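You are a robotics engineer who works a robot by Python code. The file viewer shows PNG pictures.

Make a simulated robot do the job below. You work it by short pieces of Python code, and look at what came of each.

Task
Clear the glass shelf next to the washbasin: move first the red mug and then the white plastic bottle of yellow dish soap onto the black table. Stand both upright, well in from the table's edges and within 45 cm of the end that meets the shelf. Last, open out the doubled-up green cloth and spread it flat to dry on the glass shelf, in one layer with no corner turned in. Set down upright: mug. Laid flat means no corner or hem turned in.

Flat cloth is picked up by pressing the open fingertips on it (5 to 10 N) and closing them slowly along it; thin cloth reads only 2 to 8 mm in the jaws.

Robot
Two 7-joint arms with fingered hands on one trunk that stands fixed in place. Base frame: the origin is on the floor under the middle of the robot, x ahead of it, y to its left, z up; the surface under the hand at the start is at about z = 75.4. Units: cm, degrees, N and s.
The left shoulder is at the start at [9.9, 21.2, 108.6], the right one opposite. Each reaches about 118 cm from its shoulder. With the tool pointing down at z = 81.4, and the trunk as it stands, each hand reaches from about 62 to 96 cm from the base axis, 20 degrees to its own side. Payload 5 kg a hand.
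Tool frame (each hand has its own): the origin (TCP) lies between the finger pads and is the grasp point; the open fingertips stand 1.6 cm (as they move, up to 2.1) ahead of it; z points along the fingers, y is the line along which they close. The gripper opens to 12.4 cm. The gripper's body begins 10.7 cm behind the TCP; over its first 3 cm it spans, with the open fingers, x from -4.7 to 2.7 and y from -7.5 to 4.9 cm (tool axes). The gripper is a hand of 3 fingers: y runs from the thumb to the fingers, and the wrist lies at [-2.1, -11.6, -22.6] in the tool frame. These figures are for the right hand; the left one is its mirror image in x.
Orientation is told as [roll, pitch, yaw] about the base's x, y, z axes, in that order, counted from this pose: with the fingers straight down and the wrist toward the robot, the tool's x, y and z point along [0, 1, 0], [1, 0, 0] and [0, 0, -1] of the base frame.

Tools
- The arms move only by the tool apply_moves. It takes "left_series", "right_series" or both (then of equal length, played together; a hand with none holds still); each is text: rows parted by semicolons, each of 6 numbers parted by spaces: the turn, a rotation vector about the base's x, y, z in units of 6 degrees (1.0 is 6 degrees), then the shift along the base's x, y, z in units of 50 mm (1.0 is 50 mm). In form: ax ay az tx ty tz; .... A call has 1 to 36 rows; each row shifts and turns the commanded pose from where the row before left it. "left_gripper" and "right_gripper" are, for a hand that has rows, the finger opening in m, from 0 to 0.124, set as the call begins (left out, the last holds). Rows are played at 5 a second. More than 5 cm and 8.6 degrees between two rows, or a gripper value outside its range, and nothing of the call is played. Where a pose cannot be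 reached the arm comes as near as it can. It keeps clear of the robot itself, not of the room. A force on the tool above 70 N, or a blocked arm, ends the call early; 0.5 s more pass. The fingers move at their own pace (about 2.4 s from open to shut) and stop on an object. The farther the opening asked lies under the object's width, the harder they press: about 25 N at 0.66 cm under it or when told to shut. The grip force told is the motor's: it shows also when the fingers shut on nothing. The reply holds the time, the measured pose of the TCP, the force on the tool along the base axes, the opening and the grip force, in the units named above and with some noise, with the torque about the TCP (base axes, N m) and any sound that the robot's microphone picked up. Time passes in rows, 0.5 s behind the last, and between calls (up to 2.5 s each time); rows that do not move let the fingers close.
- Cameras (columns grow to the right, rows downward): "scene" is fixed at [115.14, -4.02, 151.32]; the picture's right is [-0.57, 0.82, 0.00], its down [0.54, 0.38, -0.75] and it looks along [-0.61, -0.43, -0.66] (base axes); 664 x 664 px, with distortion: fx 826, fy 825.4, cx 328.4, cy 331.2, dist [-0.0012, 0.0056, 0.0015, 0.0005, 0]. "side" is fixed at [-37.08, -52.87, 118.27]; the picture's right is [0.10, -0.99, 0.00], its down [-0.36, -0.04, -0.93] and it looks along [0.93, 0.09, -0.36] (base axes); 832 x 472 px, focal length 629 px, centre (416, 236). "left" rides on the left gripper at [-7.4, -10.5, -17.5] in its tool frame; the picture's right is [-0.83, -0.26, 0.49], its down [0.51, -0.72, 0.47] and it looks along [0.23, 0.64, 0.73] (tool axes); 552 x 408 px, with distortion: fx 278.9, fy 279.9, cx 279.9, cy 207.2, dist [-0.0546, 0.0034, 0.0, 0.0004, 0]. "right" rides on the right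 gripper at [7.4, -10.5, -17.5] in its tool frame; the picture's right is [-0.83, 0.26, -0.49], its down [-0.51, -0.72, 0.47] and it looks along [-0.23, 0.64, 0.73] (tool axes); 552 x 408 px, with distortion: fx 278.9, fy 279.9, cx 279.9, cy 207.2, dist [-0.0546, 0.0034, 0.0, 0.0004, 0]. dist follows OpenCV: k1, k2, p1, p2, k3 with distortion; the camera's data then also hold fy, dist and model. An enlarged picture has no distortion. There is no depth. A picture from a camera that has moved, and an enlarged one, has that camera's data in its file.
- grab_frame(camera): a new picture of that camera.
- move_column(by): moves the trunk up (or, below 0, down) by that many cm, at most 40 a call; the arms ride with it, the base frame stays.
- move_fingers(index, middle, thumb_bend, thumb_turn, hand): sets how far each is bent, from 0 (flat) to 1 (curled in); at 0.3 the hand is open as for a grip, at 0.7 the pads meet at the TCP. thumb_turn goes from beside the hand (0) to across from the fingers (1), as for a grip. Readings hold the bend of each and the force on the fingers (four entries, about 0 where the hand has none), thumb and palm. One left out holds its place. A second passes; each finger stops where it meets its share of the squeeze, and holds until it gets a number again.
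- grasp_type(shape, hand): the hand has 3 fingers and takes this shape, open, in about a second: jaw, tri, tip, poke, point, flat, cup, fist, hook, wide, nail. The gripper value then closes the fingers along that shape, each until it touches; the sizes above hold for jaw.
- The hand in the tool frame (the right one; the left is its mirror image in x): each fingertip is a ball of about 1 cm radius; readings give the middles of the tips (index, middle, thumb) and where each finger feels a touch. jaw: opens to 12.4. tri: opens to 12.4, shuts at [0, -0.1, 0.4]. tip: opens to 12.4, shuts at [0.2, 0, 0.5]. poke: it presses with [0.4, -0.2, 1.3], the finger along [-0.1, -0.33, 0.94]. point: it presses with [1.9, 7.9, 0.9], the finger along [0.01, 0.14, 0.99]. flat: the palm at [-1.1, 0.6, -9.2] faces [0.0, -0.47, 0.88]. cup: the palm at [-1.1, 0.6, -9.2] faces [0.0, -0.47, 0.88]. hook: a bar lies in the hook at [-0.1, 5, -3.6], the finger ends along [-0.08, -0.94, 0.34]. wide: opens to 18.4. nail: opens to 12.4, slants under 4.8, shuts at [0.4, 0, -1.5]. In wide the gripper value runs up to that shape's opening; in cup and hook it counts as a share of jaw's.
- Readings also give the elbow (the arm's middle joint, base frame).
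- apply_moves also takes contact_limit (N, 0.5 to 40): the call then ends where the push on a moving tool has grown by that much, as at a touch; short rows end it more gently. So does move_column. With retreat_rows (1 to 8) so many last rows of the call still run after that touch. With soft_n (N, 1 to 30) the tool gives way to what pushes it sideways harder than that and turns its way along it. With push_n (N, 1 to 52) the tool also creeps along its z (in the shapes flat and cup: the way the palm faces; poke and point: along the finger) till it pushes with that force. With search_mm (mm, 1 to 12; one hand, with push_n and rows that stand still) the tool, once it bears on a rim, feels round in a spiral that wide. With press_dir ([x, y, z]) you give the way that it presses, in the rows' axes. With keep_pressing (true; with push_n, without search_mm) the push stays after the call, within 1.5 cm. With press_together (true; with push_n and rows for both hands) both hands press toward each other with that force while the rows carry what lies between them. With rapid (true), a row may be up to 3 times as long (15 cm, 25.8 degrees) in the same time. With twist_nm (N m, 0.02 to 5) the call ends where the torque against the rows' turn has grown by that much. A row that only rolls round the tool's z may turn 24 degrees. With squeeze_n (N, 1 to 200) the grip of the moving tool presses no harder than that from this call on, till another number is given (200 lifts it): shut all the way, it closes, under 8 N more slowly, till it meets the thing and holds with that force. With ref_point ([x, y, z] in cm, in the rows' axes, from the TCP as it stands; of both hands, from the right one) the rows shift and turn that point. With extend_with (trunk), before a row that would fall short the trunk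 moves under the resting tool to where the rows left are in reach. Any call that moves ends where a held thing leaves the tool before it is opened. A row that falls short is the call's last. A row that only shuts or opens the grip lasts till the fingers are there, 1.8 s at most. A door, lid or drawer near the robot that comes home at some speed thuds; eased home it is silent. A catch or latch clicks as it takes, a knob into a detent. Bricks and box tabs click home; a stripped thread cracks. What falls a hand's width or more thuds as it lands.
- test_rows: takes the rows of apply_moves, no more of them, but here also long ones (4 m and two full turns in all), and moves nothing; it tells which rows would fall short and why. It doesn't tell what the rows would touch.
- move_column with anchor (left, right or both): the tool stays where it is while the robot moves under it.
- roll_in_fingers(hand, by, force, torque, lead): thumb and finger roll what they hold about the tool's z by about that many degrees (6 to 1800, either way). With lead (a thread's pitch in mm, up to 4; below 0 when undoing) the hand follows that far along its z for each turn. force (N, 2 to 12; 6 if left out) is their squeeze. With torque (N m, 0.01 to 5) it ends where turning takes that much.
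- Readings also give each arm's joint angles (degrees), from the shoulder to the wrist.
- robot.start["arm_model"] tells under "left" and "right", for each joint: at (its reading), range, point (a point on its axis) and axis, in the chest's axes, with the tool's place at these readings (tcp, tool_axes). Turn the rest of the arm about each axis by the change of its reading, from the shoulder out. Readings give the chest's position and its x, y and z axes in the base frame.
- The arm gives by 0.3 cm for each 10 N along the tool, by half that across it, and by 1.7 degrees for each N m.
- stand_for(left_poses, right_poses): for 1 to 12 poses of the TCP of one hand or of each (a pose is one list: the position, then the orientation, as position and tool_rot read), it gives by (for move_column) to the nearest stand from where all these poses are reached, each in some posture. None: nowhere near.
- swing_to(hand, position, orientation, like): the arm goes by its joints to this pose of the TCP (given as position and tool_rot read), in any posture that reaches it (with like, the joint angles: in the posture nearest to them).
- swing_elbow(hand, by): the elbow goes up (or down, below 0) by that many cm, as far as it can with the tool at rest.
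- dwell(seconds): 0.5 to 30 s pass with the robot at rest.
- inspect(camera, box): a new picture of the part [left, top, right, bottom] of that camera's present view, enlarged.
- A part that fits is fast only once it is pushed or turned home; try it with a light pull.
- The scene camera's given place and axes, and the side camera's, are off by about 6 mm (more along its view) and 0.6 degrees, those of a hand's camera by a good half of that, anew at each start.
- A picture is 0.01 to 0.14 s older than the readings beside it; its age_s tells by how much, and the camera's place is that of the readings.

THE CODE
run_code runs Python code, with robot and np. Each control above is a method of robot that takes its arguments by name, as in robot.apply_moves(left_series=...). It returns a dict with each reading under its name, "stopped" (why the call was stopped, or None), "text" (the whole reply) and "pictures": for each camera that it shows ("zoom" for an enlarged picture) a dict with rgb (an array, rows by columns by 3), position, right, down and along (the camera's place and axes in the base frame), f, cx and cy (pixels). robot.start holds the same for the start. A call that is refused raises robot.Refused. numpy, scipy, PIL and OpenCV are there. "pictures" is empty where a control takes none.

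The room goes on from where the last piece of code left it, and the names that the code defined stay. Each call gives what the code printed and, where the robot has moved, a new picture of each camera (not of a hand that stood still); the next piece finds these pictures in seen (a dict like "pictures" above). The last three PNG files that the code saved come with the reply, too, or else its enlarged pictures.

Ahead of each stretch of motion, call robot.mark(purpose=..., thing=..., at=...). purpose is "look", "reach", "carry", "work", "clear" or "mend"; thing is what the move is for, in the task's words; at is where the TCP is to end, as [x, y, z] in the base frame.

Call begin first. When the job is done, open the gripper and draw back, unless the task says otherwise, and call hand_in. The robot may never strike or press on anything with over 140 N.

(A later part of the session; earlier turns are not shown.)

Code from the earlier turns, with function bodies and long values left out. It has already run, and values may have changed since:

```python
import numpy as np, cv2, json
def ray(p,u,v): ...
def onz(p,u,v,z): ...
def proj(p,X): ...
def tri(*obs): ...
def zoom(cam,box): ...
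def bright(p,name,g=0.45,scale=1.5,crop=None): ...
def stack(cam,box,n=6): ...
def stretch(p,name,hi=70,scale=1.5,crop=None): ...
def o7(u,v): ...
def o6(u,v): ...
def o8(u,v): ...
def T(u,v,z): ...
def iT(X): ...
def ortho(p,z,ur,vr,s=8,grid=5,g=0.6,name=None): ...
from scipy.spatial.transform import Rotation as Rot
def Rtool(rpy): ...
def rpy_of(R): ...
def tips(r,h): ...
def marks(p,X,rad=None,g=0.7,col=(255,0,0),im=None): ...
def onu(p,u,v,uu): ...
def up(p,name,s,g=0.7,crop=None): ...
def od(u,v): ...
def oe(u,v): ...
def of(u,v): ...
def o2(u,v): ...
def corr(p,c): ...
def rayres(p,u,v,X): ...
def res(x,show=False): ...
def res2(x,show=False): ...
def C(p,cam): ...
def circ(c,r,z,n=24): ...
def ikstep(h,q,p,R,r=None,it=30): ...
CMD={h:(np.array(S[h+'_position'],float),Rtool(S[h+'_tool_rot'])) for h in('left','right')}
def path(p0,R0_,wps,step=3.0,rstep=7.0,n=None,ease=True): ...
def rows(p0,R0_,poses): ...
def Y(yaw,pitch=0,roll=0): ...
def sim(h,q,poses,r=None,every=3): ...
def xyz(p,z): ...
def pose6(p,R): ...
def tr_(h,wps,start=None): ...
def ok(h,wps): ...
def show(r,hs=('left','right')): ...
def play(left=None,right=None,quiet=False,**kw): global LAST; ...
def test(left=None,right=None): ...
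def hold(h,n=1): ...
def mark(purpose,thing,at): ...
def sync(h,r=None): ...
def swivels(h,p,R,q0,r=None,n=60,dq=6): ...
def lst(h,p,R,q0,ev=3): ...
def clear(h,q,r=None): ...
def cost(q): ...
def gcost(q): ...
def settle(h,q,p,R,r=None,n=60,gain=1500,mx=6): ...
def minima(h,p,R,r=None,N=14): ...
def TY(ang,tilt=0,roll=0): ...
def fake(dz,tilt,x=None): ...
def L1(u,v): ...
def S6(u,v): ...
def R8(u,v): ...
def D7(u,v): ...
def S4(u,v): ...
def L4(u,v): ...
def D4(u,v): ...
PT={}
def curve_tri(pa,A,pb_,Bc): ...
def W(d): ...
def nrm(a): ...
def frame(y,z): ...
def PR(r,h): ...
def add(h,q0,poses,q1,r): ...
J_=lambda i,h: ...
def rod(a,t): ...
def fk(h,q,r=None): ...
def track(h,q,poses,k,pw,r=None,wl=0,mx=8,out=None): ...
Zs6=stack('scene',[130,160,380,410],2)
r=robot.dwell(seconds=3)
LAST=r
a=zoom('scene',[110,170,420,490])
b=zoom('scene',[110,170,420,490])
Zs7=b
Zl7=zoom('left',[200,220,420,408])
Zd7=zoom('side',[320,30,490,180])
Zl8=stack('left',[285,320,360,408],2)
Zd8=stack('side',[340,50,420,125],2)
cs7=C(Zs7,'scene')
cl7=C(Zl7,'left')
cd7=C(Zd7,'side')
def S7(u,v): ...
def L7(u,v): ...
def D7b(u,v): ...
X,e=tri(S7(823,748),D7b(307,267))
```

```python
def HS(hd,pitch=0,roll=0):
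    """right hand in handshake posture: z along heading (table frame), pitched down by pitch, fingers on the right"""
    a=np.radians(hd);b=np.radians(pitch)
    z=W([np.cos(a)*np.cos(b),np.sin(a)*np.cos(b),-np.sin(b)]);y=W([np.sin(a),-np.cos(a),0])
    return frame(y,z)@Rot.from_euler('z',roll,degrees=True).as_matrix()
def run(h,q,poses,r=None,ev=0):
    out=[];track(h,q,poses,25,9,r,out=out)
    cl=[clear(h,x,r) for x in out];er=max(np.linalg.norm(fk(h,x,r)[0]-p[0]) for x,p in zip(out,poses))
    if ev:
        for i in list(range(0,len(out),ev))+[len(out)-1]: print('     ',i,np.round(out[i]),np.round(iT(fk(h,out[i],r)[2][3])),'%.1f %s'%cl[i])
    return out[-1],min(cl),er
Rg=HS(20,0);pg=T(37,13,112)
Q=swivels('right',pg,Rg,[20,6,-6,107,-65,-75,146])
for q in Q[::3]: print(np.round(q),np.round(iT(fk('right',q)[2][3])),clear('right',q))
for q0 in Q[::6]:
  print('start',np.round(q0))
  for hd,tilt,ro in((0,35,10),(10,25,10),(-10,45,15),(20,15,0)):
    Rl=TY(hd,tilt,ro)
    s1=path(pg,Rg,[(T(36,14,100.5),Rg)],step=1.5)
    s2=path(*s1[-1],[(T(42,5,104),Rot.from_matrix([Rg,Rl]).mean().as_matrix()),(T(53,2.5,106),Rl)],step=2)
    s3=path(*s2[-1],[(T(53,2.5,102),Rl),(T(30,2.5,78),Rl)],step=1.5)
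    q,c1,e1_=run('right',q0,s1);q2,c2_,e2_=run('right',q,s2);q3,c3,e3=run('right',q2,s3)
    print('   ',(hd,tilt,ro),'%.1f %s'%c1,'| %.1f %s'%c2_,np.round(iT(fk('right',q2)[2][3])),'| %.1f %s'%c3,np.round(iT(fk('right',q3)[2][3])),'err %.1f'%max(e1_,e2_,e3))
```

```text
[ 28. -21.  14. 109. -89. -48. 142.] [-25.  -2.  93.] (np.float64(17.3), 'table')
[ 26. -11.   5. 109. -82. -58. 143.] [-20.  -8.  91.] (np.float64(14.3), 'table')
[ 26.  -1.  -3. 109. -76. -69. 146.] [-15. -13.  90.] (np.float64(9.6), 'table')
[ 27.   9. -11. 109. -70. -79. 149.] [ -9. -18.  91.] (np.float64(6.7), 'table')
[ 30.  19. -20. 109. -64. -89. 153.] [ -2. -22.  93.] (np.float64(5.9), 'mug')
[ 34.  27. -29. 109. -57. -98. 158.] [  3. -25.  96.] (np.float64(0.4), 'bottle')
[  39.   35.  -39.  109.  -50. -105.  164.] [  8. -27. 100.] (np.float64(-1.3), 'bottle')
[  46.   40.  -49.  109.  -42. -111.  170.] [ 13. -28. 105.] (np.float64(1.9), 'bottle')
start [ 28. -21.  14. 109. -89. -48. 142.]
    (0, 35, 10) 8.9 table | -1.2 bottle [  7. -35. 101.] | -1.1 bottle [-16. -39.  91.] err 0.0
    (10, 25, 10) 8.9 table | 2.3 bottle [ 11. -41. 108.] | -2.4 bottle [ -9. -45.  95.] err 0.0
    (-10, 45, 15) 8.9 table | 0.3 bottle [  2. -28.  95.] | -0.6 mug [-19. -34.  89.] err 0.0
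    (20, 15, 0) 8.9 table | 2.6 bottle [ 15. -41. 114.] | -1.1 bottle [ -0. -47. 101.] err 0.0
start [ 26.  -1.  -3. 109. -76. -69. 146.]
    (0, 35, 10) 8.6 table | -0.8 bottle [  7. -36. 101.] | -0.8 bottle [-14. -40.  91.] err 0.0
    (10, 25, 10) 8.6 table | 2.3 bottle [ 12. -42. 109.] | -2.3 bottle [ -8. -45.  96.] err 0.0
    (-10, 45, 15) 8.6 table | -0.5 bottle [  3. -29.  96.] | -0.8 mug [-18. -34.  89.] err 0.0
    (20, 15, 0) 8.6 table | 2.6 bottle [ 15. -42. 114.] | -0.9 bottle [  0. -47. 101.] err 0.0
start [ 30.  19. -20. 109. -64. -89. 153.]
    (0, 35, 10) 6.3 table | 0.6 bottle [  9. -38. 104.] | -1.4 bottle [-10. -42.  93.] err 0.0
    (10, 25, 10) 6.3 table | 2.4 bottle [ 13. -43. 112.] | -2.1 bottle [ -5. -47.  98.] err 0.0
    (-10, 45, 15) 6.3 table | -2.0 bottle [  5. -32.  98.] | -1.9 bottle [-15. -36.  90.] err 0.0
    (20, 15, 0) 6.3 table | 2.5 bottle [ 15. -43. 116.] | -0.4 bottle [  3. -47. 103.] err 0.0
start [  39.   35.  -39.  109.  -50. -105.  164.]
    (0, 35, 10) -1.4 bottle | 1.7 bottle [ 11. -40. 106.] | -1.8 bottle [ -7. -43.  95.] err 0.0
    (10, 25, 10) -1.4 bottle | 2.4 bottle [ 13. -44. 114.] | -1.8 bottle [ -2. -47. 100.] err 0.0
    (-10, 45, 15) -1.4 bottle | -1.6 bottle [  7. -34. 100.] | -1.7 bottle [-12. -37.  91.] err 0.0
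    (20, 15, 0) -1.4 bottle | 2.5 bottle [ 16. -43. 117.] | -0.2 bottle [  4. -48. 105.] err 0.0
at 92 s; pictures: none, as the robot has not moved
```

```python
cands=[]
for hd,tilt,ro in[(0,15,0),(0,30,0),(15,30,0),(0,45,0),(-20,30,0),(-20,45,0),(-20,45,-20),(0,45,-25),(0,30,-20),(15,30,-20),(-35,40,0),(30,15,0),(45,0,0),(45,20,0)]:
    Rl=TY(hd,tilt,ro);p0=T(53,2.5,104)
    Q=swivels('right',p0,Rl,[10,35,0,112,-10,-65,60],dq=9)
    s3=path(p0,Rl,[(T(30,2.5,78),Rl)],step=2.2)
    o=[]
    for q0 in Q[::2]:
        q3,c3,e3=run('right',q0,s3)
        o.append((c3[0],e3,np.round(iT(fk('right',q0)[2][3])),np.round(iT(fk('right',q3)[2][3])),c3[1]))
    print((hd,tilt,ro),' '.join('%d/%d:%.0f%s'%(x[2][1],x[2][2],x[0],x[4][0]+('!' if x[1]>.5 else '')) for x in o))
```

```text
(0, 15, 0) 16/118:6s 13/112:6s 9/107:6s 3/102:6s -3/99:6s -10/97:6s -17/97:4m -23/99:0b -29/102:-2b -34/107:0b -37/112:0b -39/117:1b -40/121:4b -41/125:6b -41/128:6s -40/131:6s -40/134:6s -39/137:6s -38/140:6s -36/144:6s
(0, 30, 0) 11/106:4s 6/101:4s 0/97:4s -7/95:4s -14/94:4s -21/95:4s -28/97:-1b -33/101:-2b -37/106:1b -40/111:-0b -41/116:-0b -42/121:1b -42/124:3b -41/127:4s -41/130:4s -40/133:4s -39/136:4s -37/140:4s -34/144:4s
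(15, 30, 0) 15/114:4s! 11/108:4s 7/103:4s 1/98:4s -6/95:4s -13/94:4s -21/94:4s -28/96:1b -34/99:-1b -39/104:-0b -43/109:-0b -45/115:-1b -46/120:-1b -46/123:0b -46/126:1b -45/128:2b -45/131:4b -44/133:4b -43/135:4s -42/138:4s -40/142:4s
(0, 45, 0) 8/101:3s 4/98:3s 0/95:3s -6/93:3s -12/92:3s -19/92:3s -25/93:3s -31/96:0b -36/101:-1b -39/106:-0b -41/111:-1b -42/116:-1b -42/119:-0b -41/123:0b -41/126:2b -40/129:2m -38/132:3m -37/135:3s -34/139:3s
(-20, 30, 0) -26/145:4s -29/140:4s -31/136:4s -33/133:4s -34/129:4s -35/125:4s -35/122:4s -35/118:0b -34/113:-1b -32/109:-1b -29/104:-2b -25/100:-1b -20/97:4b -14/96:4s -7/96:4s -1/97:4s 5/100:4s 10/105:4s
(-20, 45, 0) 7/100:2s 1/97:2s -5/94:2s -11/93:2s -17/94:2s -23/96:2t -27/99:-2b -31/104:-2b -33/108:-2b -34/113:-1b -34/117:-2b -34/121:-1b -33/124:2m -32/128:2s! -30/132:2s! -28/135:2s! -25/139:2s!
(-20, 45, -20) 8/102:2s 3/98:2s -3/96:2s -9/94:2s -15/95:2s -20/96:2s -24/99:-0b -28/103:-2b -30/108:-2b -31/112:-2b -31/116:-2b -31/120:-2b -30/124:2b! -29/128:1s! -28/132:1s! -26/135:2s! -23/139:2s!
(0, 45, -25) 9/102:2s 5/99:2s 0/96:2s -6/93:2s -13/92:2s -19/92:2s -25/94:2s -31/98:-2b -35/102:-1b -37/107:0b -38/112:0m -39/117:-0b -38/121:1m -38/124:2m -37/127:2s -36/131:2s -34/134:2s -32/138:2s -28/142:2s
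(0, 30, -20) 12/106:4s 7/102:4s 1/98:4s -5/96:4s -12/95:4s -19/95:4s -25/98:-0b -30/102:-2b -33/106:-1b -36/111:0b -37/116:1b -37/120:3b -37/124:4s -37/127:4s -36/131:4s -35/134:4s -33/138:4s -31/142:4s
(15, 30, -20) 13/108:4s 8/103:4s 3/99:4s -3/96:4s -10/94:4s -18/94:4s -24/95:2b -31/99:-2b -36/103:-0b -39/108:0b -41/114:-0b -42/118:-0b -42/122:1b -42/125:3b -42/128:4s -41/131:4s -40/134:4s -39/137:4s -37/141:4s
(-35, 40, 0) 11/105:3s 7/102:3s 2/99:3s -4/97:3s -9/96:3s -14/97:3s -19/99:3s -23/103:1b -25/106:-1b -27/110:-2b -28/114:-2b -28/118:-2b! -28/122:2s! -27/126:2s! -26/130:2s! -24/134:2s! -22/138:2s! -19/142:2s
(30, 15, 0) 1/156:6w 6/152:6w 11/147:6w 14/141:6w 15/134:6w 16/128:6w! 14/121:6w! 12/115:6m 8/109:5m 3/104:5m -3/100:5m -10/98:4m -18/97:4m -25/99:-1b -32/101:-2b -37/106:-1b -42/111:-1b -44/117:-1b -46/121:0b -46/125:2b -46/128:4b -46/130:5b -46/132:6w -45/134:6w -45/136:6w -44/139:6w -43/142:6w
(45, 0, 0) -3/156:3w 2/153:3w 7/149:3w 10/143:3w 12/137:3w 13/131:3w 12/125:3w! 10/119:3w 7/114:3w 3/110:3w -2/106:3w -8/104:3w -14/103:2m -20/103:0b -26/105:-2b -32/108:-2b -36/112:-1b -39/117:2b -41/121:3w -42/125:3w -42/128:3w -42/130:3w -42/133:3w -42/135:3w -41/138:3w -40/141:3w -38/145:3w
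(45, 20, 0) -3/155:4m 3/151:4m 8/146:4m 11/140:4m 13/133:4m 13/126:4m 12/120:5m! 9/114:3m 5/108:3m 0/104:2m -6/100:2m -13/98:2m -20/97:1m -27/99:-2b -34/102:-2b -40/106:-3b -44/111:-4b -47/117:-4b -48/122:-2b -48/125:-0b -48/128:2b -48/130:3b -48/131:3b -48/133:4m -47/135:4m -47/137:4m -46/139:4m -45/141:4m
at 92 s; pictures: none, as the robot has not moved
```

```python
sync('left');sync('right')
pl=CMD['left'][0];Rz=Rot.from_euler('z',38,degrees=True).as_matrix()
def turn(X): return pl+Rz@(X-pl)
for n,X in dict(h112=T(35.9,17.16,112),h105=T(35.13,18.09,105),B=T(34.05,19.56,99.4),C=PT['C']).items(): print(n,iT(turn(X)))
Rg=HS(20,0);ppre=T(37,14,112)-Rg[:,2]*8+W([0,-1,0])
print('pre',iT(ppre))
q0=np.array(LAST['right_joint angles'])
for nm,wps in dict(a=[(T(22,-12,122),TY(30,35,0)),(ppre,Rg)],b=[(T(24,-10,122),TY(10,40,20)),(ppre,Rg)],c=[(T(22,-12,122),TY(45,30,45)),(ppre,Rg)],d=[(ppre,Rg)]).items():
    P_=path(*CMD['right'],wps,step=3.5,rstep=7);print(nm,len(P_))
    print(run('right',q0,P_,ev=5)[1:])
    if len(P_)<=36: test(right=P_)
qb,e=ikstep('right',[26,-3,-3,118,-76,-65,144],ppre,Rg);print(qb,e)
for s in np.linspace(0,1,9):
    q=q0+(qb-q0)*s;P,R,pts,ax=fk('right',q);print(iT(P),'elb',iT(pts[3]),'wr',iT(pts[5]),clear('right',q))
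```

```text
h112 [ 36.87  14.04 112.  ]
h105 [ 35.69  14.3  105.  ]
B [33.94 14.79 99.4 ]
C [ 31.88  14.04 100.86]
pre [ 29.48  10.26 112.  ]
a 30
      0 [ -28.   54.   86.  129.  111. -102.  -25.] [ -7. -64. 116.] 26.6 bowl
      5 [-30.  50.  81. 139.  94. -79.  -7.] [-10. -64. 114.] 26.0 bowl
      10 [-25.  47.  60. 144.  47. -67.  31.] [-10. -62. 110.] 21.9 bowl
      15 [ -6.  35.  24. 144.  -2. -68.  62.] [-10. -50.  98.] 9.7 bowl
      20 [  7.   6.   7. 142. -40. -56.  82.] [-21. -29.  88.] 13.6 table
      25 [ 13. -10.   3. 127. -72. -52. 119.] [-28. -15.  88.] 17.4 table
      29 [ 18.  -8.  -2. 118. -82. -65. 143.] [-24. -13.  89.] 15.5 table
((np.float64(8.5), 'bowl'), np.float64(10.882281357578318))
right hand would fall short: row 8, 9, 10, 11, 12, 13, 14, 15, 16, 17, 18, 19, 20, 21, 22, 24 (row 8: joint 4 at its end (1 is at the shoulder); short by 0.4 cm and 1.0 degrees; another posture of the arm reaches the last pose; with extend_with the robot looks for a place from which the rows are in reach)
right fingertips at the last pose, as now bent (base frame): [[62.7, -39.8, 112.9], [62.7, -39.9, 110.5], [67.1, -30.3, 112.0]]
b 30
      0 [ -28.   54.   86.  128.  112. -102.  -25.] [ -7. -64. 116.] 26.6 bowl
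      5 [-30.  49.  85. 136. 100. -83.  -9.] [-11. -65. 114.] 26.4 bowl
      10 [-27.  44.  71. 144.  65. -67.  26.] [-13. -63. 110.] 22.9 bowl
      15 [ -9.  44.  31. 144.   4. -82.  68.] [ -6. -55. 104.] 13.2 bowl
      20 [  7.  25.   3. 144. -37. -77.  92.] [-11. -39.  92.] 7.9 bowl
      25 [ 13.   6.  -5. 130. -66. -70. 122.] [-18. -24.  88.] 11.1 table
      29 [ 18.  -1.  -7. 118. -78. -73. 144.] [-19. -17.  88.] 12.4 table
((np.float64(6.7), 'bowl'), np.float64(12.133583887253915))
right hand would fall short: row 10, 11, 12, 13, 14, 15, 16, 17, 18, 19, 20, 21, 22, 23, 24, 25, 26, 27, 28, 29 (row 10: joint 4 at its end (1 is at the shoulder); short by 0.9 cm and 3.0 degrees; another posture of the arm reaches the last pose; with extend_with the robot looks for a place from which the rows are in reach)
right fingertips at the last pose, as now bent (base frame): [[62.7, -39.8, 113.0], [62.7, -39.8, 110.6], [67.1, -30.3, 112.0]]
c 29
      0 [ -28.   54.   86.  127.  113. -102.  -25.] [ -7. -64. 116.] 26.8 bowl
      5 [-31.  51.  80. 128. 111. -82.  -9.] [ -9. -65. 115.] 26.7 bowl
      10 [-27.  45.  67. 133.  99. -59.  17.] [-12. -63. 111.] 23.3 bowl
      15 [-16.  34.  43. 143.  47. -44.  62.] [-15. -55. 100.] 15.0 bowl
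      20 [  6.  -4.  21. 142.  -7. -44.  73.] [-27. -24.  88.] 18.2 bottle
      25 [ 14. -23.  13. 128. -69. -36. 118.] [-34.  -8.  91.] 19.8 table
      28 [ 17. -13.   0. 118. -84. -61. 142.] [-26. -11.  89.] 16.5 table
((np.float64(11.5), 'bottle'), np.float64(1.4266141126044916))
right hand would fall short: row 17, 18, 19, 20 (row 17: joint 4 at its end (1 is at the shoulder); short by 0.7 cm and 3.0 degrees; another posture of the arm reaches the last pose; with extend_with the robot looks for a place from which the rows are in reach)
right fingertips at the last pose, as now bent (base frame): [[62.7, -39.8, 112.9], [62.7, -39.9, 110.5], [67.1, -30.3, 112.0]]
d 29
      0 [ -28.   53.   86.  128.  112. -102.  -25.] [ -7. -64. 116.] 26.5 bowl
      5 [-29.  46.  80. 132. 107. -81. -14.] [-12. -64. 112.] 24.8 bowl
      10 [-23.  34.  66. 140.  86. -57.   7.] [-18. -59. 104.] 20.2 bowl
      15 [ -6.  12.  42. 144.  41. -47.  34.] [-24. -42.  91.] 13.0 bottle
      20 [ 10. -22.  29. 141.   1. -32.  44.] [-35. -12.  90.] 20.9 table
      25 [ 18. -23.  22. 128. -77. -23. 116.] [-31.  -6.  91.] 18.9 table
      28 [ 17. -14.   2. 118. -85. -59. 142.] [-27. -10.  90.] 16.9 table
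((np.float64(13.0), 'bottle'), np.float64(9.103377997244575))
right hand would fall short: row 14, 15, 16, 17, 18, 19, 20, 21 (row 14: joint 4 at its end (1 is at the shoulder); short by 1.3 cm and 5.0 degrees; another posture of the arm reaches the last pose; with extend_with the robot looks for a place from which the rows are in reach)
right fingertips at the last pose, as now bent (base frame): [[62.7, -39.9, 112.9], [62.7, -39.9, 110.5], [67.1, -30.3, 112.0]]
[ 17.72  -5.11  -4.55 118.3  -80.43 -68.5  143.47] 0.0001624188777676547
[ 14.94 -32.53 125.87] elb [ -5.91 -63.31 115.33] wr [ 16.46 -44.16 148.44] (np.float64(25.5), 'bowl')
[ 21.34 -32.81 116.98] elb [ -8.66 -60.87 109.3 ] wr [ 19.11 -44.27 139.58] (np.float64(20.2), 'bowl')
[ 26.81 -32.3  107.62] elb [-11.11 -57.08 103.51] wr [ 20.81 -42.07 130.33] (np.float64(15.4), 'bowl')
[ 31.15 -30.48  98.97] elb [-13.26 -52.01  98.27] wr [ 21.47 -37.26 121.49] (np.float64(11.4), 'bottle')
[ 34.36 -26.73  92.54] elb [-15.17 -45.83  93.86] wr [ 20.95 -29.85 113.93] (np.float64(4.4), 'bottle')
[ 36.44 -20.55  89.87] elb [-16.9  -38.76  90.51] wr [ 19.12 -20.24 108.49] (np.float64(2.0), 'bottle')
[ 37.07 -11.78  92.09] elb [-18.52 -31.07  88.43] wr [ 15.82  -9.13 105.83] (np.float64(7.3), 'bottle')
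[35.23 -1.   99.65] elb [-20.16 -23.07  87.71] wr [ 10.92   2.48 106.3 ] (np.float64(11.1), 'mug')
[ 29.48  10.26 112.  ] elb [-21.91 -15.1   88.39] wr [  4.33  13.43 109.88] (np.float64(14.5), 'table')
at 97 s; pictures: scene, side
```

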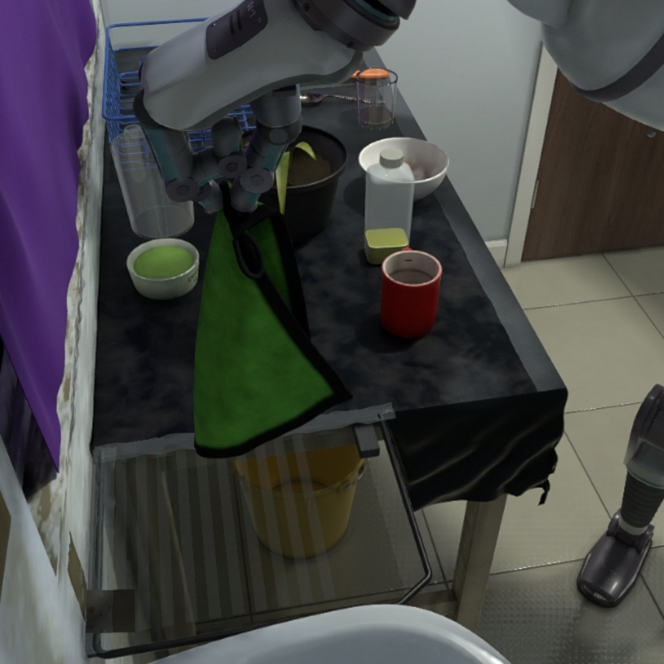

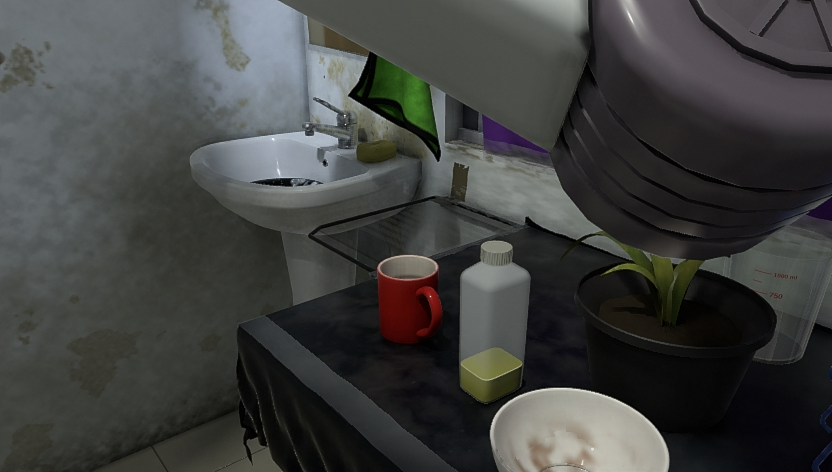

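```python
best=None
for nm,wps in dict(a=[(T(32,-16,119),TY(45,30,45)),(ppre,Rg)],b=[(T(35,-14,118),TY(35,35,35)),(ppre,Rg)],c=[(T(33,-10,116),TY(45,35,45)),(ppre,Rg)]).items():
    P_=path(*CMD['right'],wps,step=3.5,rstep=6.8);L_=path(*CMD['left'],[(pl,Rz@CMD['left'][1])],n=22);L_+=[L_[-1]]*(len(P_)-len(L_))
    print(nm,len(P_),run('right',q0,P_,ev=5)[1:])
    if test(left=L_,right=P_) and best is None: best=(L_,P_,nm)
print(best[2] if best else None)
ql=run('left',LAST['left_joint angles'],L_,ev=10)[0];print(iT(fk('left',ql)[2]))
```

```text
0 [ -28.   54.   85.  126.  113. -102.  -25.] [ -7. -64. 116.] 26.8 bowl
      5 [-30.  53.  76. 122. 111. -82. -15.] [ -7. -64. 116.] 26.9 bowl
      10 [-25.  50.  63. 120. 104. -60.   4.] [ -8. -63. 112.] 23.2 bowl
      15 [-21.  43.  48. 126.  71. -33.  43.] [-11. -60. 107.] 15.6 bottle
      20 [  7.   7.  31. 133.  11. -41.  68.] [-20. -31.  88.] 8.5 bottle
      25 [ 20. -23.  26. 128. -45. -25.  92.] [-30.  -5.  92.] 18.6 table
      29 [ 18. -16.   3. 118. -86. -57. 142.] [-28.  -9.  90.] 17.4 table
a 30 ((np.float64(6.4), 'bottle'), np.float64(5.17899060709483))
every row is in reach
      0 [ -28.   54.   85.  127.  112. -102.  -26.] [ -7. -64. 116.] 26.8 bowl
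      5 [-29.  53.  76. 124. 105. -80. -15.] [ -8. -64. 115.] 26.3 bowl
      10 [-24.  49.  61. 125.  88. -55.   8.] [ -8. -62. 111.] 22.4 bowl
      15 [-11.  38.  44. 129.  48. -42.  47.] [-10. -55. 101.] 12.4 bottle
      20 [ 11.   3.  31. 132.   3. -42.  62.] [-20. -25.  88.] 9.9 bottle
      25 [ 22. -23.  27. 127. -51. -24.  93.] [-29.  -4.  92.] 18.2 table
      29 [ 18. -15.   2. 118. -85. -58. 142.] [-27. -10.  90.] 17.1 table
b 30 ((np.float64(5.9), 'bottle'), np.float64(5.052482667967336))
every row is in reach
      0 [ -28.   54.   84.  126.  112. -102.  -26.] [ -7. -64. 116.] 26.8 bowl
      5 [-29.  54.  72. 122. 108. -78. -16.] [ -7. -64. 116.] 26.4 bowl
      10 [-23.  51.  55. 120.  99. -52.   3.] [ -7. -62. 112.] 21.1 bottle
      15 [-14.  41.  38. 126.  57. -31.  48.] [-10. -56. 103.] 11.1 bottle
      20 [ 10.   1.  28. 131.   7. -38.  63.] [-22. -25.  88.] 11.1 bottle
      25 [ 22. -23.  28. 126. -49. -21.  92.] [-29.  -5.  92.] 18.0 table
      29 [ 18. -16.   3. 118. -86. -57. 142.] [-28.  -9.  90.] 17.4 table
c 30 ((np.float64(5.4), 'bottle'), np.float64(7.574304279662379))
every row is in reach
a
      0 [ 91. -12. -56.  53.  61. -71.  17.] [-13.  29. 128.] 15.1 wall
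      10 [ 94.  -9. -67.  60.  57. -69.  44.] [-14.  32. 130.] 16.3 wall
      20 [ 98.  -9. -75.  63.  52. -74.  68.] [-14.  32. 133.] 17.2 wall
      29 [100.  -8. -78.  63.  54. -72.  71.] [-14.  32. 134.] 17.3 wall
[[-48.19   0.21 135.52]
 [-54.11   6.13 135.52]
 [-42.6   14.68 134.85]
 [-13.63  31.83 134.04]
 [  0.53  28.94 135.94]
 [ 27.17  16.06 141.04]
 [ 30.42  17.21 136.76]]
at 102 s; pictures: scene, side
```

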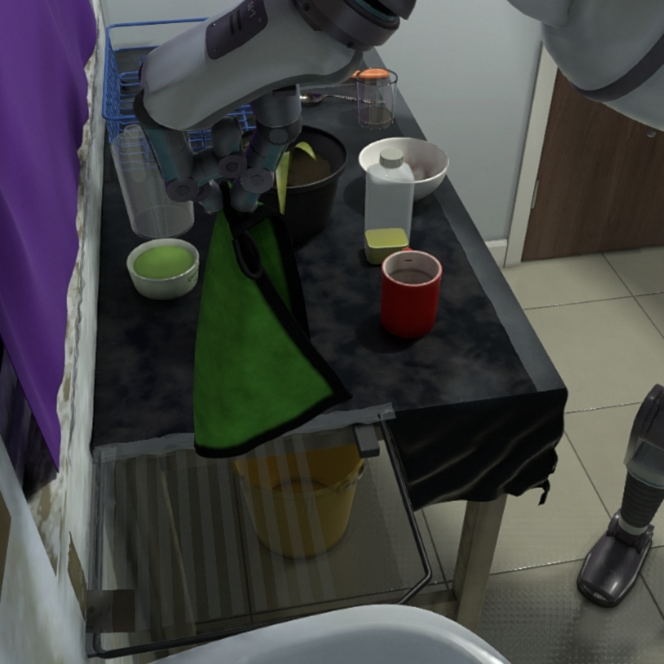

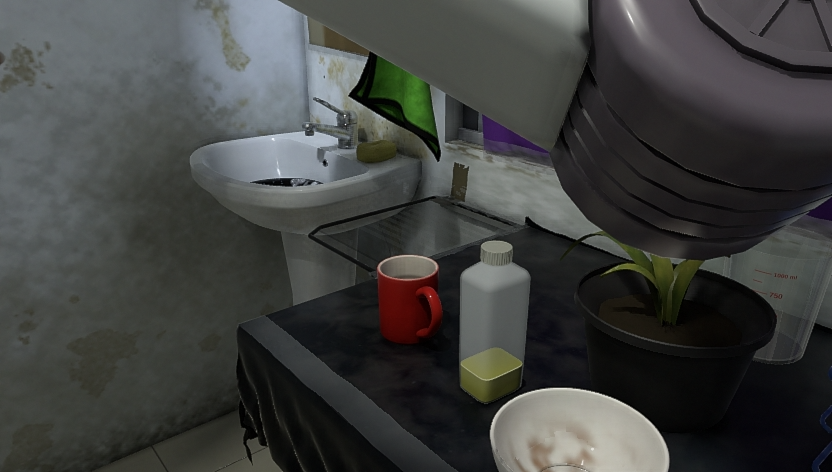

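```python
opts=[]
for wps in([(T(34,-14,124),TY(30,35,30)),(ppre,Rg)],[(T(38,-12,124),TY(25,35,20)),(ppre,Rg)],[(T(36,-9,123),TY(25,40,25)),(ppre,Rg)],[(T(33,-16,124),TY(45,30,45)),(ppre,Rg)],[(T(38,-8,122),TY(20,35,15)),(ppre,Rg)]):
    P_=path(*CMD['right'],wps,step=3.5,rstep=6.6)
    if len(P_)>36: continue
    L_=path(*CMD['left'],[(pl,Rz@CMD['left'][1])],n=22);L_+=[L_[-1]]*(len(P_)-len(L_))
    q,c,er=run('right',q0,P_);t=robot.test_rows(left_series=rows(*CMD['left'],L_),right_series=rows(*CMD['right'],P_))['text']
    okk='every row is in reach' in t
    print(len(P_),np.round(q),c,round(er,1),okk,t[:150] if not okk else '')
    if okk: opts.append((c[0]-0.5*er,L_,P_))
opts.sort(key=lambda x:-x[0]);_,L_,P_=opts[0]
print([np.round(iT(p[0])) for p in P_[::3]])
```

```text
30 [ 17. -12.   0. 118. -84. -61. 142.] (np.float64(7.0), 'bowl') 0.0 True 
31 [ 18.  -9.  -2. 118. -82. -65. 143.] (np.float64(5.9), 'bowl') 0.0 True 
31 [ 17. -11.  -1. 118. -83. -63. 143.] (np.float64(6.2), 'bowl') 0.0 True 
31 [ 17. -14.   1. 118. -85. -59. 142.] (np.float64(7.3), 'bottle') 0.7 True 
31 [ 19.   4. -11. 118. -76. -78. 145.] (np.float64(5.7), 'bowl') 0.0 True 
[array([ 16., -32., 126.]), array([ 20., -28., 126.]), array([ 24., -24., 125.]), array([ 29., -19., 125.]), array([ 32., -16., 124.]), array([ 35., -12., 123.]), array([ 36.,  -7., 122.]), array([ 35.,  -2., 119.]), array([ 33.,   3., 116.]), array([ 31.,   8., 113.])]
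at 108 s; pictures: scene, side
```

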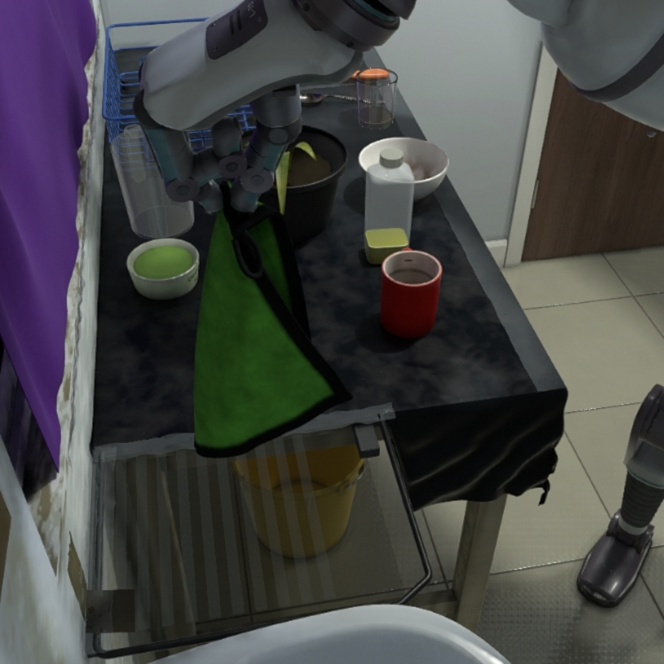

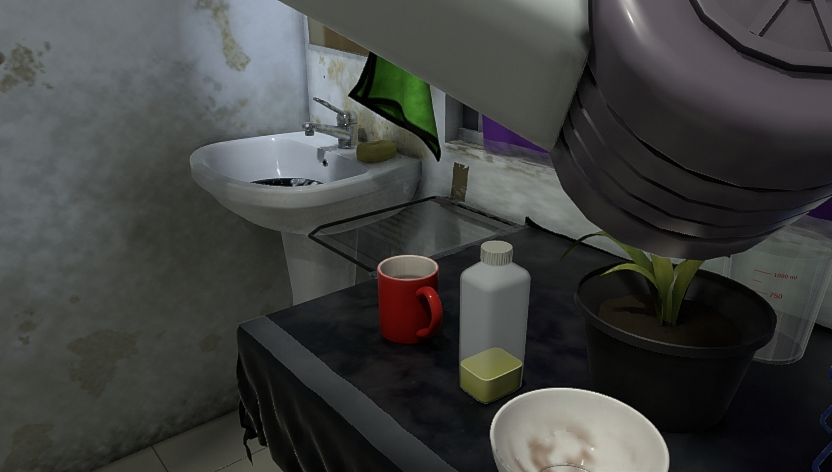

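```python
mark('reach','green cloth',P_[-1][0])
r=robot.grasp_type(shape='tip',hand='right');LAST=r
r=play(left=L_,right=P_,right_gripper=0.032)
print(r['right_fingertips'],iT(tips(r,'right')))
```

```text
t 116.5 stopped: None
  left uvz [ 40.92  17.01 119.61] rot [-15.0, 0.6, -6.8] F [1.1, -0.3, -0.8] w 0.76 gf 11.7 ff [0.0, 0.0, 0.0, 0.0, 0.0, 0.0] 
     q [105.7, -7.4, -87.7, 63.4, 62.9, -66.4, 74.7] elb [-13.89  32.4  138.54]
  right uvz [ 29.42  10.3  112.04] rot [90.5, -0.2, -114.9] F [0.7, 0.5, 0.2] w 3.41 gf 0.1 ff [0.1, 0.0, 0.0, 0.0, 0.0, 0.1] 
     q [17.3, -6.1, -4.0, 118.0, -81.4, -67.2, 144.0] elb [-22.51 -14.59  88.97]
  # left joints allow a turn about the tool's z of: [100.0, -40.0]
  # right joints allow a turn about the tool's z of: [100.0, -300.0]
  # stops so far: 1
[[0.25, 2.65, 0.52], [-1.31, -0.36, -5.63], [0.01, -2.72, 0.3]] [[ 30.81   7.99 112.3 ]
 [ 24.02   8.7  110.68]
 [ 28.76  12.95 112.04]]
at 117 s; pictures: scene, right, left, side
```

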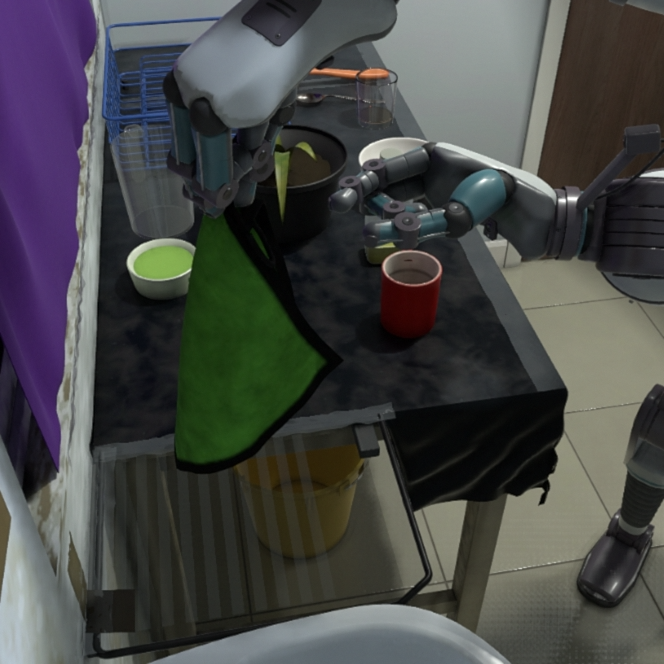

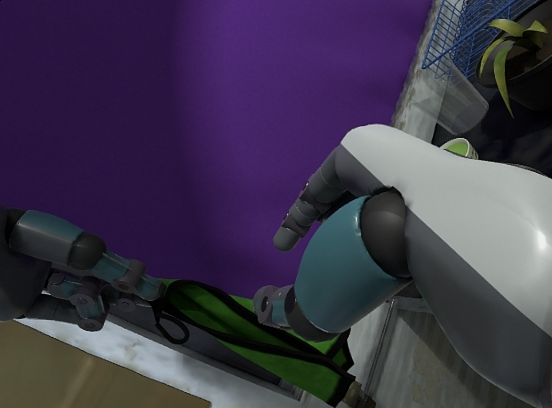

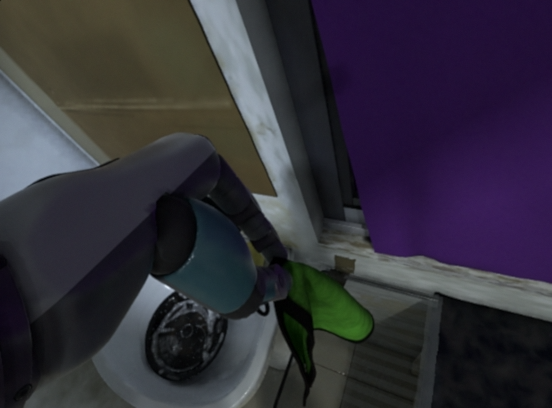

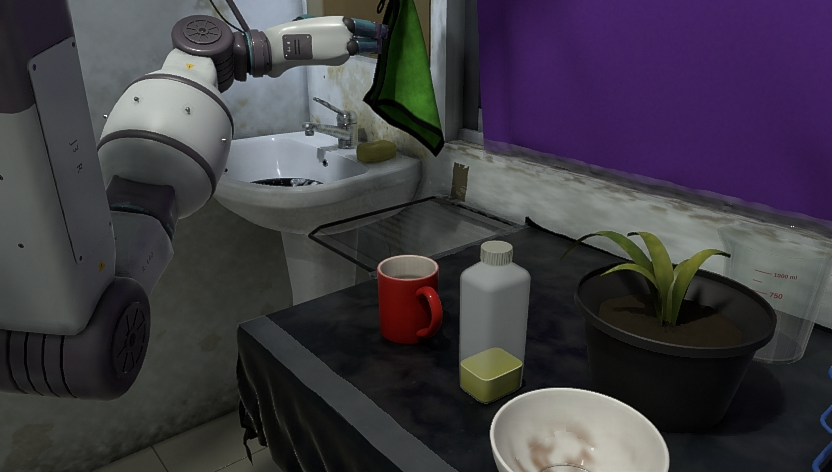

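```python
Zr9=zoom('right',[130,240,380,408]);Zr9=zoom('right',[130,240,380,408]);up(Zr9,'a.png',2.2,0.35)
Zd9=zoom('side',[320,0,490,165]);up(Zd9,'b.png',1.5,0.4)
Zs9=zoom('scene',[160,180,400,480]);up(Zs9,'c.png',1.5,0.4)
Zl9=zoom('left',[230,240,400,408])
```

```text
at 117 s; pictures: a.png, b.png, c.png
```

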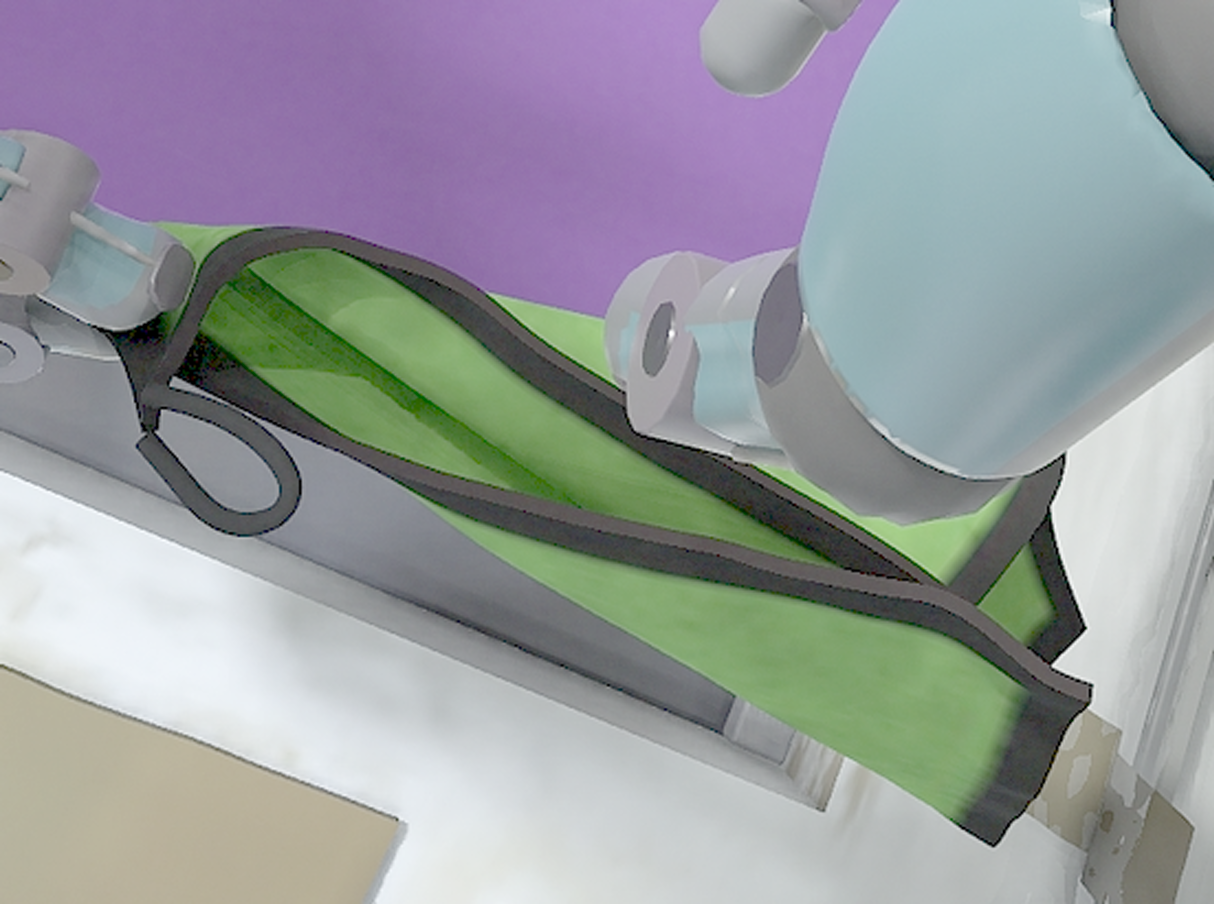

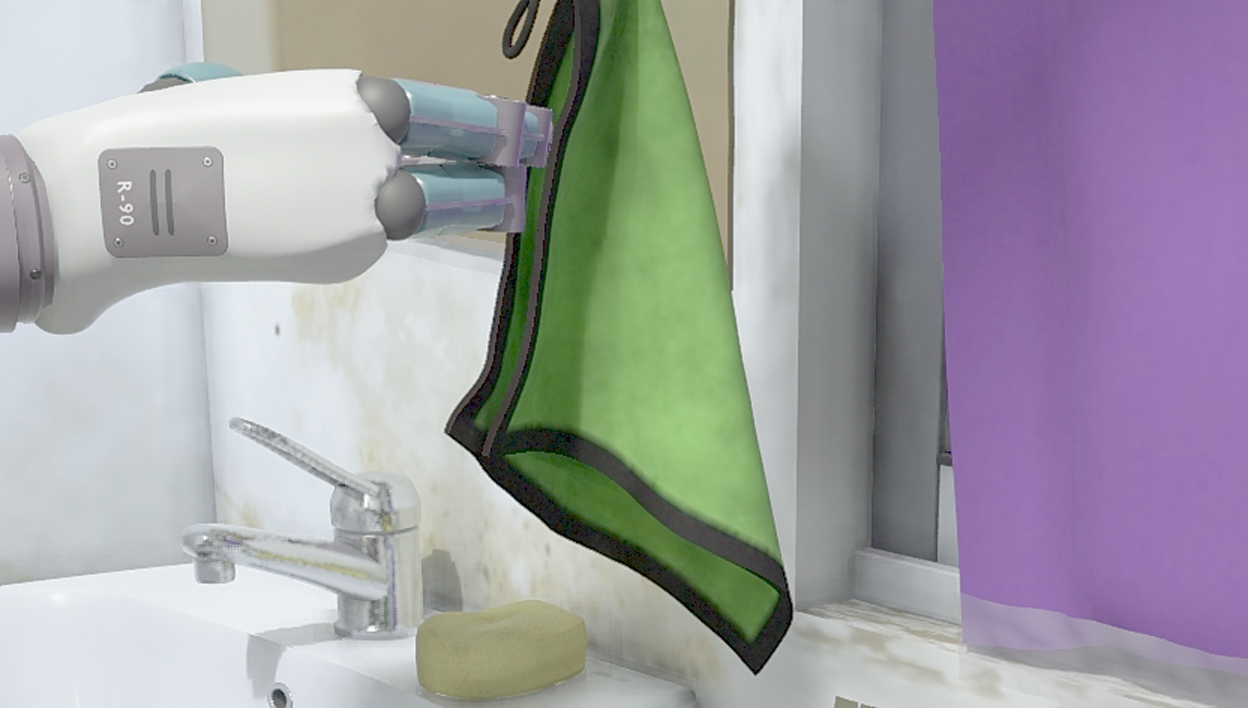

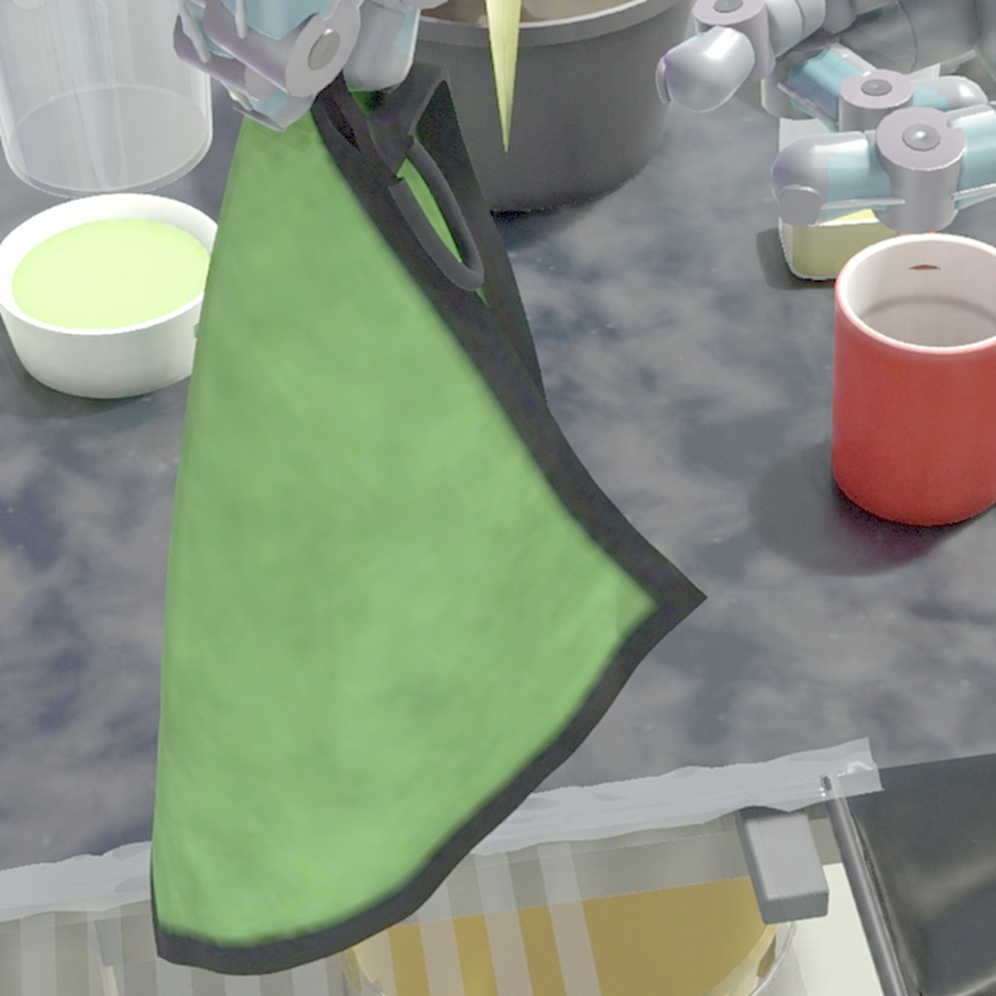

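```python
cr9=C(Zr9,'right');cd9=C(Zd9,'side');cs9=C(Zs9,'scene')
R9=lambda u,v:(cr9,u/2.2,v/2.2);D9=lambda u,v:(cd9,u/1.5,v/1.5);S9=lambda u,v:(cs9,u/1.5,v/1.5)
print('C',iT(tri(R9(1090,693),D9(446,430),S9(707,597))[0]),tri(R9(1090,693),D9(446,430),S9(707,597))[1])
print('D',iT(tri(R9(1085,628),D9(756,674))[0]),tri(R9(1085,628),D9(756,674))[1])
print('AB')
curve_tri(D9,[(578,10),(582,60),(568,120),(548,180),(540,260),(528,340),(510,400),(487,455)],R9,[(260,238),(320,238),(400,262),(460,288),(540,348),(620,398),(750,470),(850,535),(930,590),(990,630)])
print('AC')
curve_tri(D9,[(555,10),(535,75),(510,240),(500,310),(486,370),(446,430)],R9,[(180,385),(280,425),(380,465),(480,495),(620,527),(760,560),(930,595),(1010,645),(1090,693)])
print('BD')
curve_tri(D9,[(510,455),(560,456),(610,478),(660,518),(720,555)],R9,[(960,620),(990,590),(1030,540),(1055,500),(1062,460),(1050,420)])
```

```text
C [ 31.95  15.38 100.61] [0.14, 0.06, 0.09]
D [47.83 14.65 88.22] [0.1, 0.1]
AB
(578, 10) [ 37.83  14.06 116.25] [0.0, 0.0] [338. 243.]
(582, 60) [ 37.81  13.83 114.43] [0.0, 0.0] [424. 272.]
(568, 120) [ 37.26  14.05 112.24] [0.02, 0.02] [517. 331.]
(548, 180) [ 36.41  14.33 109.98] [0.01, 0.01] [618. 397.]
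(540, 260) [ 36.05  14.47 106.95] [0.01, 0.01] [746. 468.]
(528, 340) [ 35.65  14.83 103.86] [0.02, 0.02] [869. 548.]
(510, 400) [ 34.91  15.15 101.5 ] [0.01, 0.01] [974. 619.]
(487, 455) [ 34.65  15.46 100.08] [0.98, 0.98] [990. 630.]
AC
(555, 10) [ 39.44  17.71 116.18] [0.01, 0.01] [240. 409.]
(535, 75) [ 38.19  17.45 113.75] [0.01, 0.01] [361. 457.]
(510, 240) [ 35.86  16.19 107.63] [0.01, 0.01] [685. 542.]
(500, 310) [ 34.84  15.56 105.04] [0.03, 0.03] [826. 574.]
(486, 370) [ 33.73  15.1  102.81] [0.0, 0.0] [955. 611.]
(446, 430) [ 31.93  15.32 100.66] [0.09, 0.09] [1090.  693.]
BD
(510, 455) [ 34.42  13.68 100.24] [0.85, 0.85] [1024.  547.]
(560, 456) [36.31 13.45 99.53] [0.26, 0.26] [1026.  545.]
(610, 478) [38.6  13.37 98.18] [0.0, 0.0] [1025.  546.]
(660, 518) [41.09 13.18 96.25] [0.02, 0.02] [1029.  541.]
(720, 555) [46.3  15.46 93.61] [0.0, 0.0] [972. 608.]
at 117 s; pictures: none, as the robot has not moved
```

```python
sync('right')
P_=path(*CMD['right'],[(T(35.3,12.6,112.2),Rg),(T(39.4,12.95,112.2),Rg)],step=1.5)
if test(right=P_):
    mark('reach','green cloth',T(36.6,12.4,100.8))
    r=play(right=P_);print(iT(tips(r,'right')))
    Zr10=zoom('right',[170,200,400,408]);up(Zr10,'a.png',2.2,0.35)
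    Zd10=zoom('side',[320,0,490,165]);up(Zd10,'b.png',1.3,0.4)
```

```text
every row is in reach
t 119.3 stopped: None
  right uvz [ 39.44  12.95 112.1 ] rot [89.8, 0.1, -115.0] F [0.6, 0.6, -0.5] w 3.41 gf 0.0 ff [0.0, 0.0, 0.0, 0.0, 0.0, 0.0] 
     q [28.7, 12.2, -11.8, 106.3, -67.2, -80.2, 150.2] elb [ -5.56 -18.87  91.37]
  # right joints allow a turn about the tool's z of: [110.0, -340.0]
  # stops so far: 1
[[ 40.83  10.63 112.34]
 [ 34.02  11.36 110.81]
 [ 38.79  15.61 112.11]]
at 121 s; pictures: scene, right, side, a.png, b.png
```

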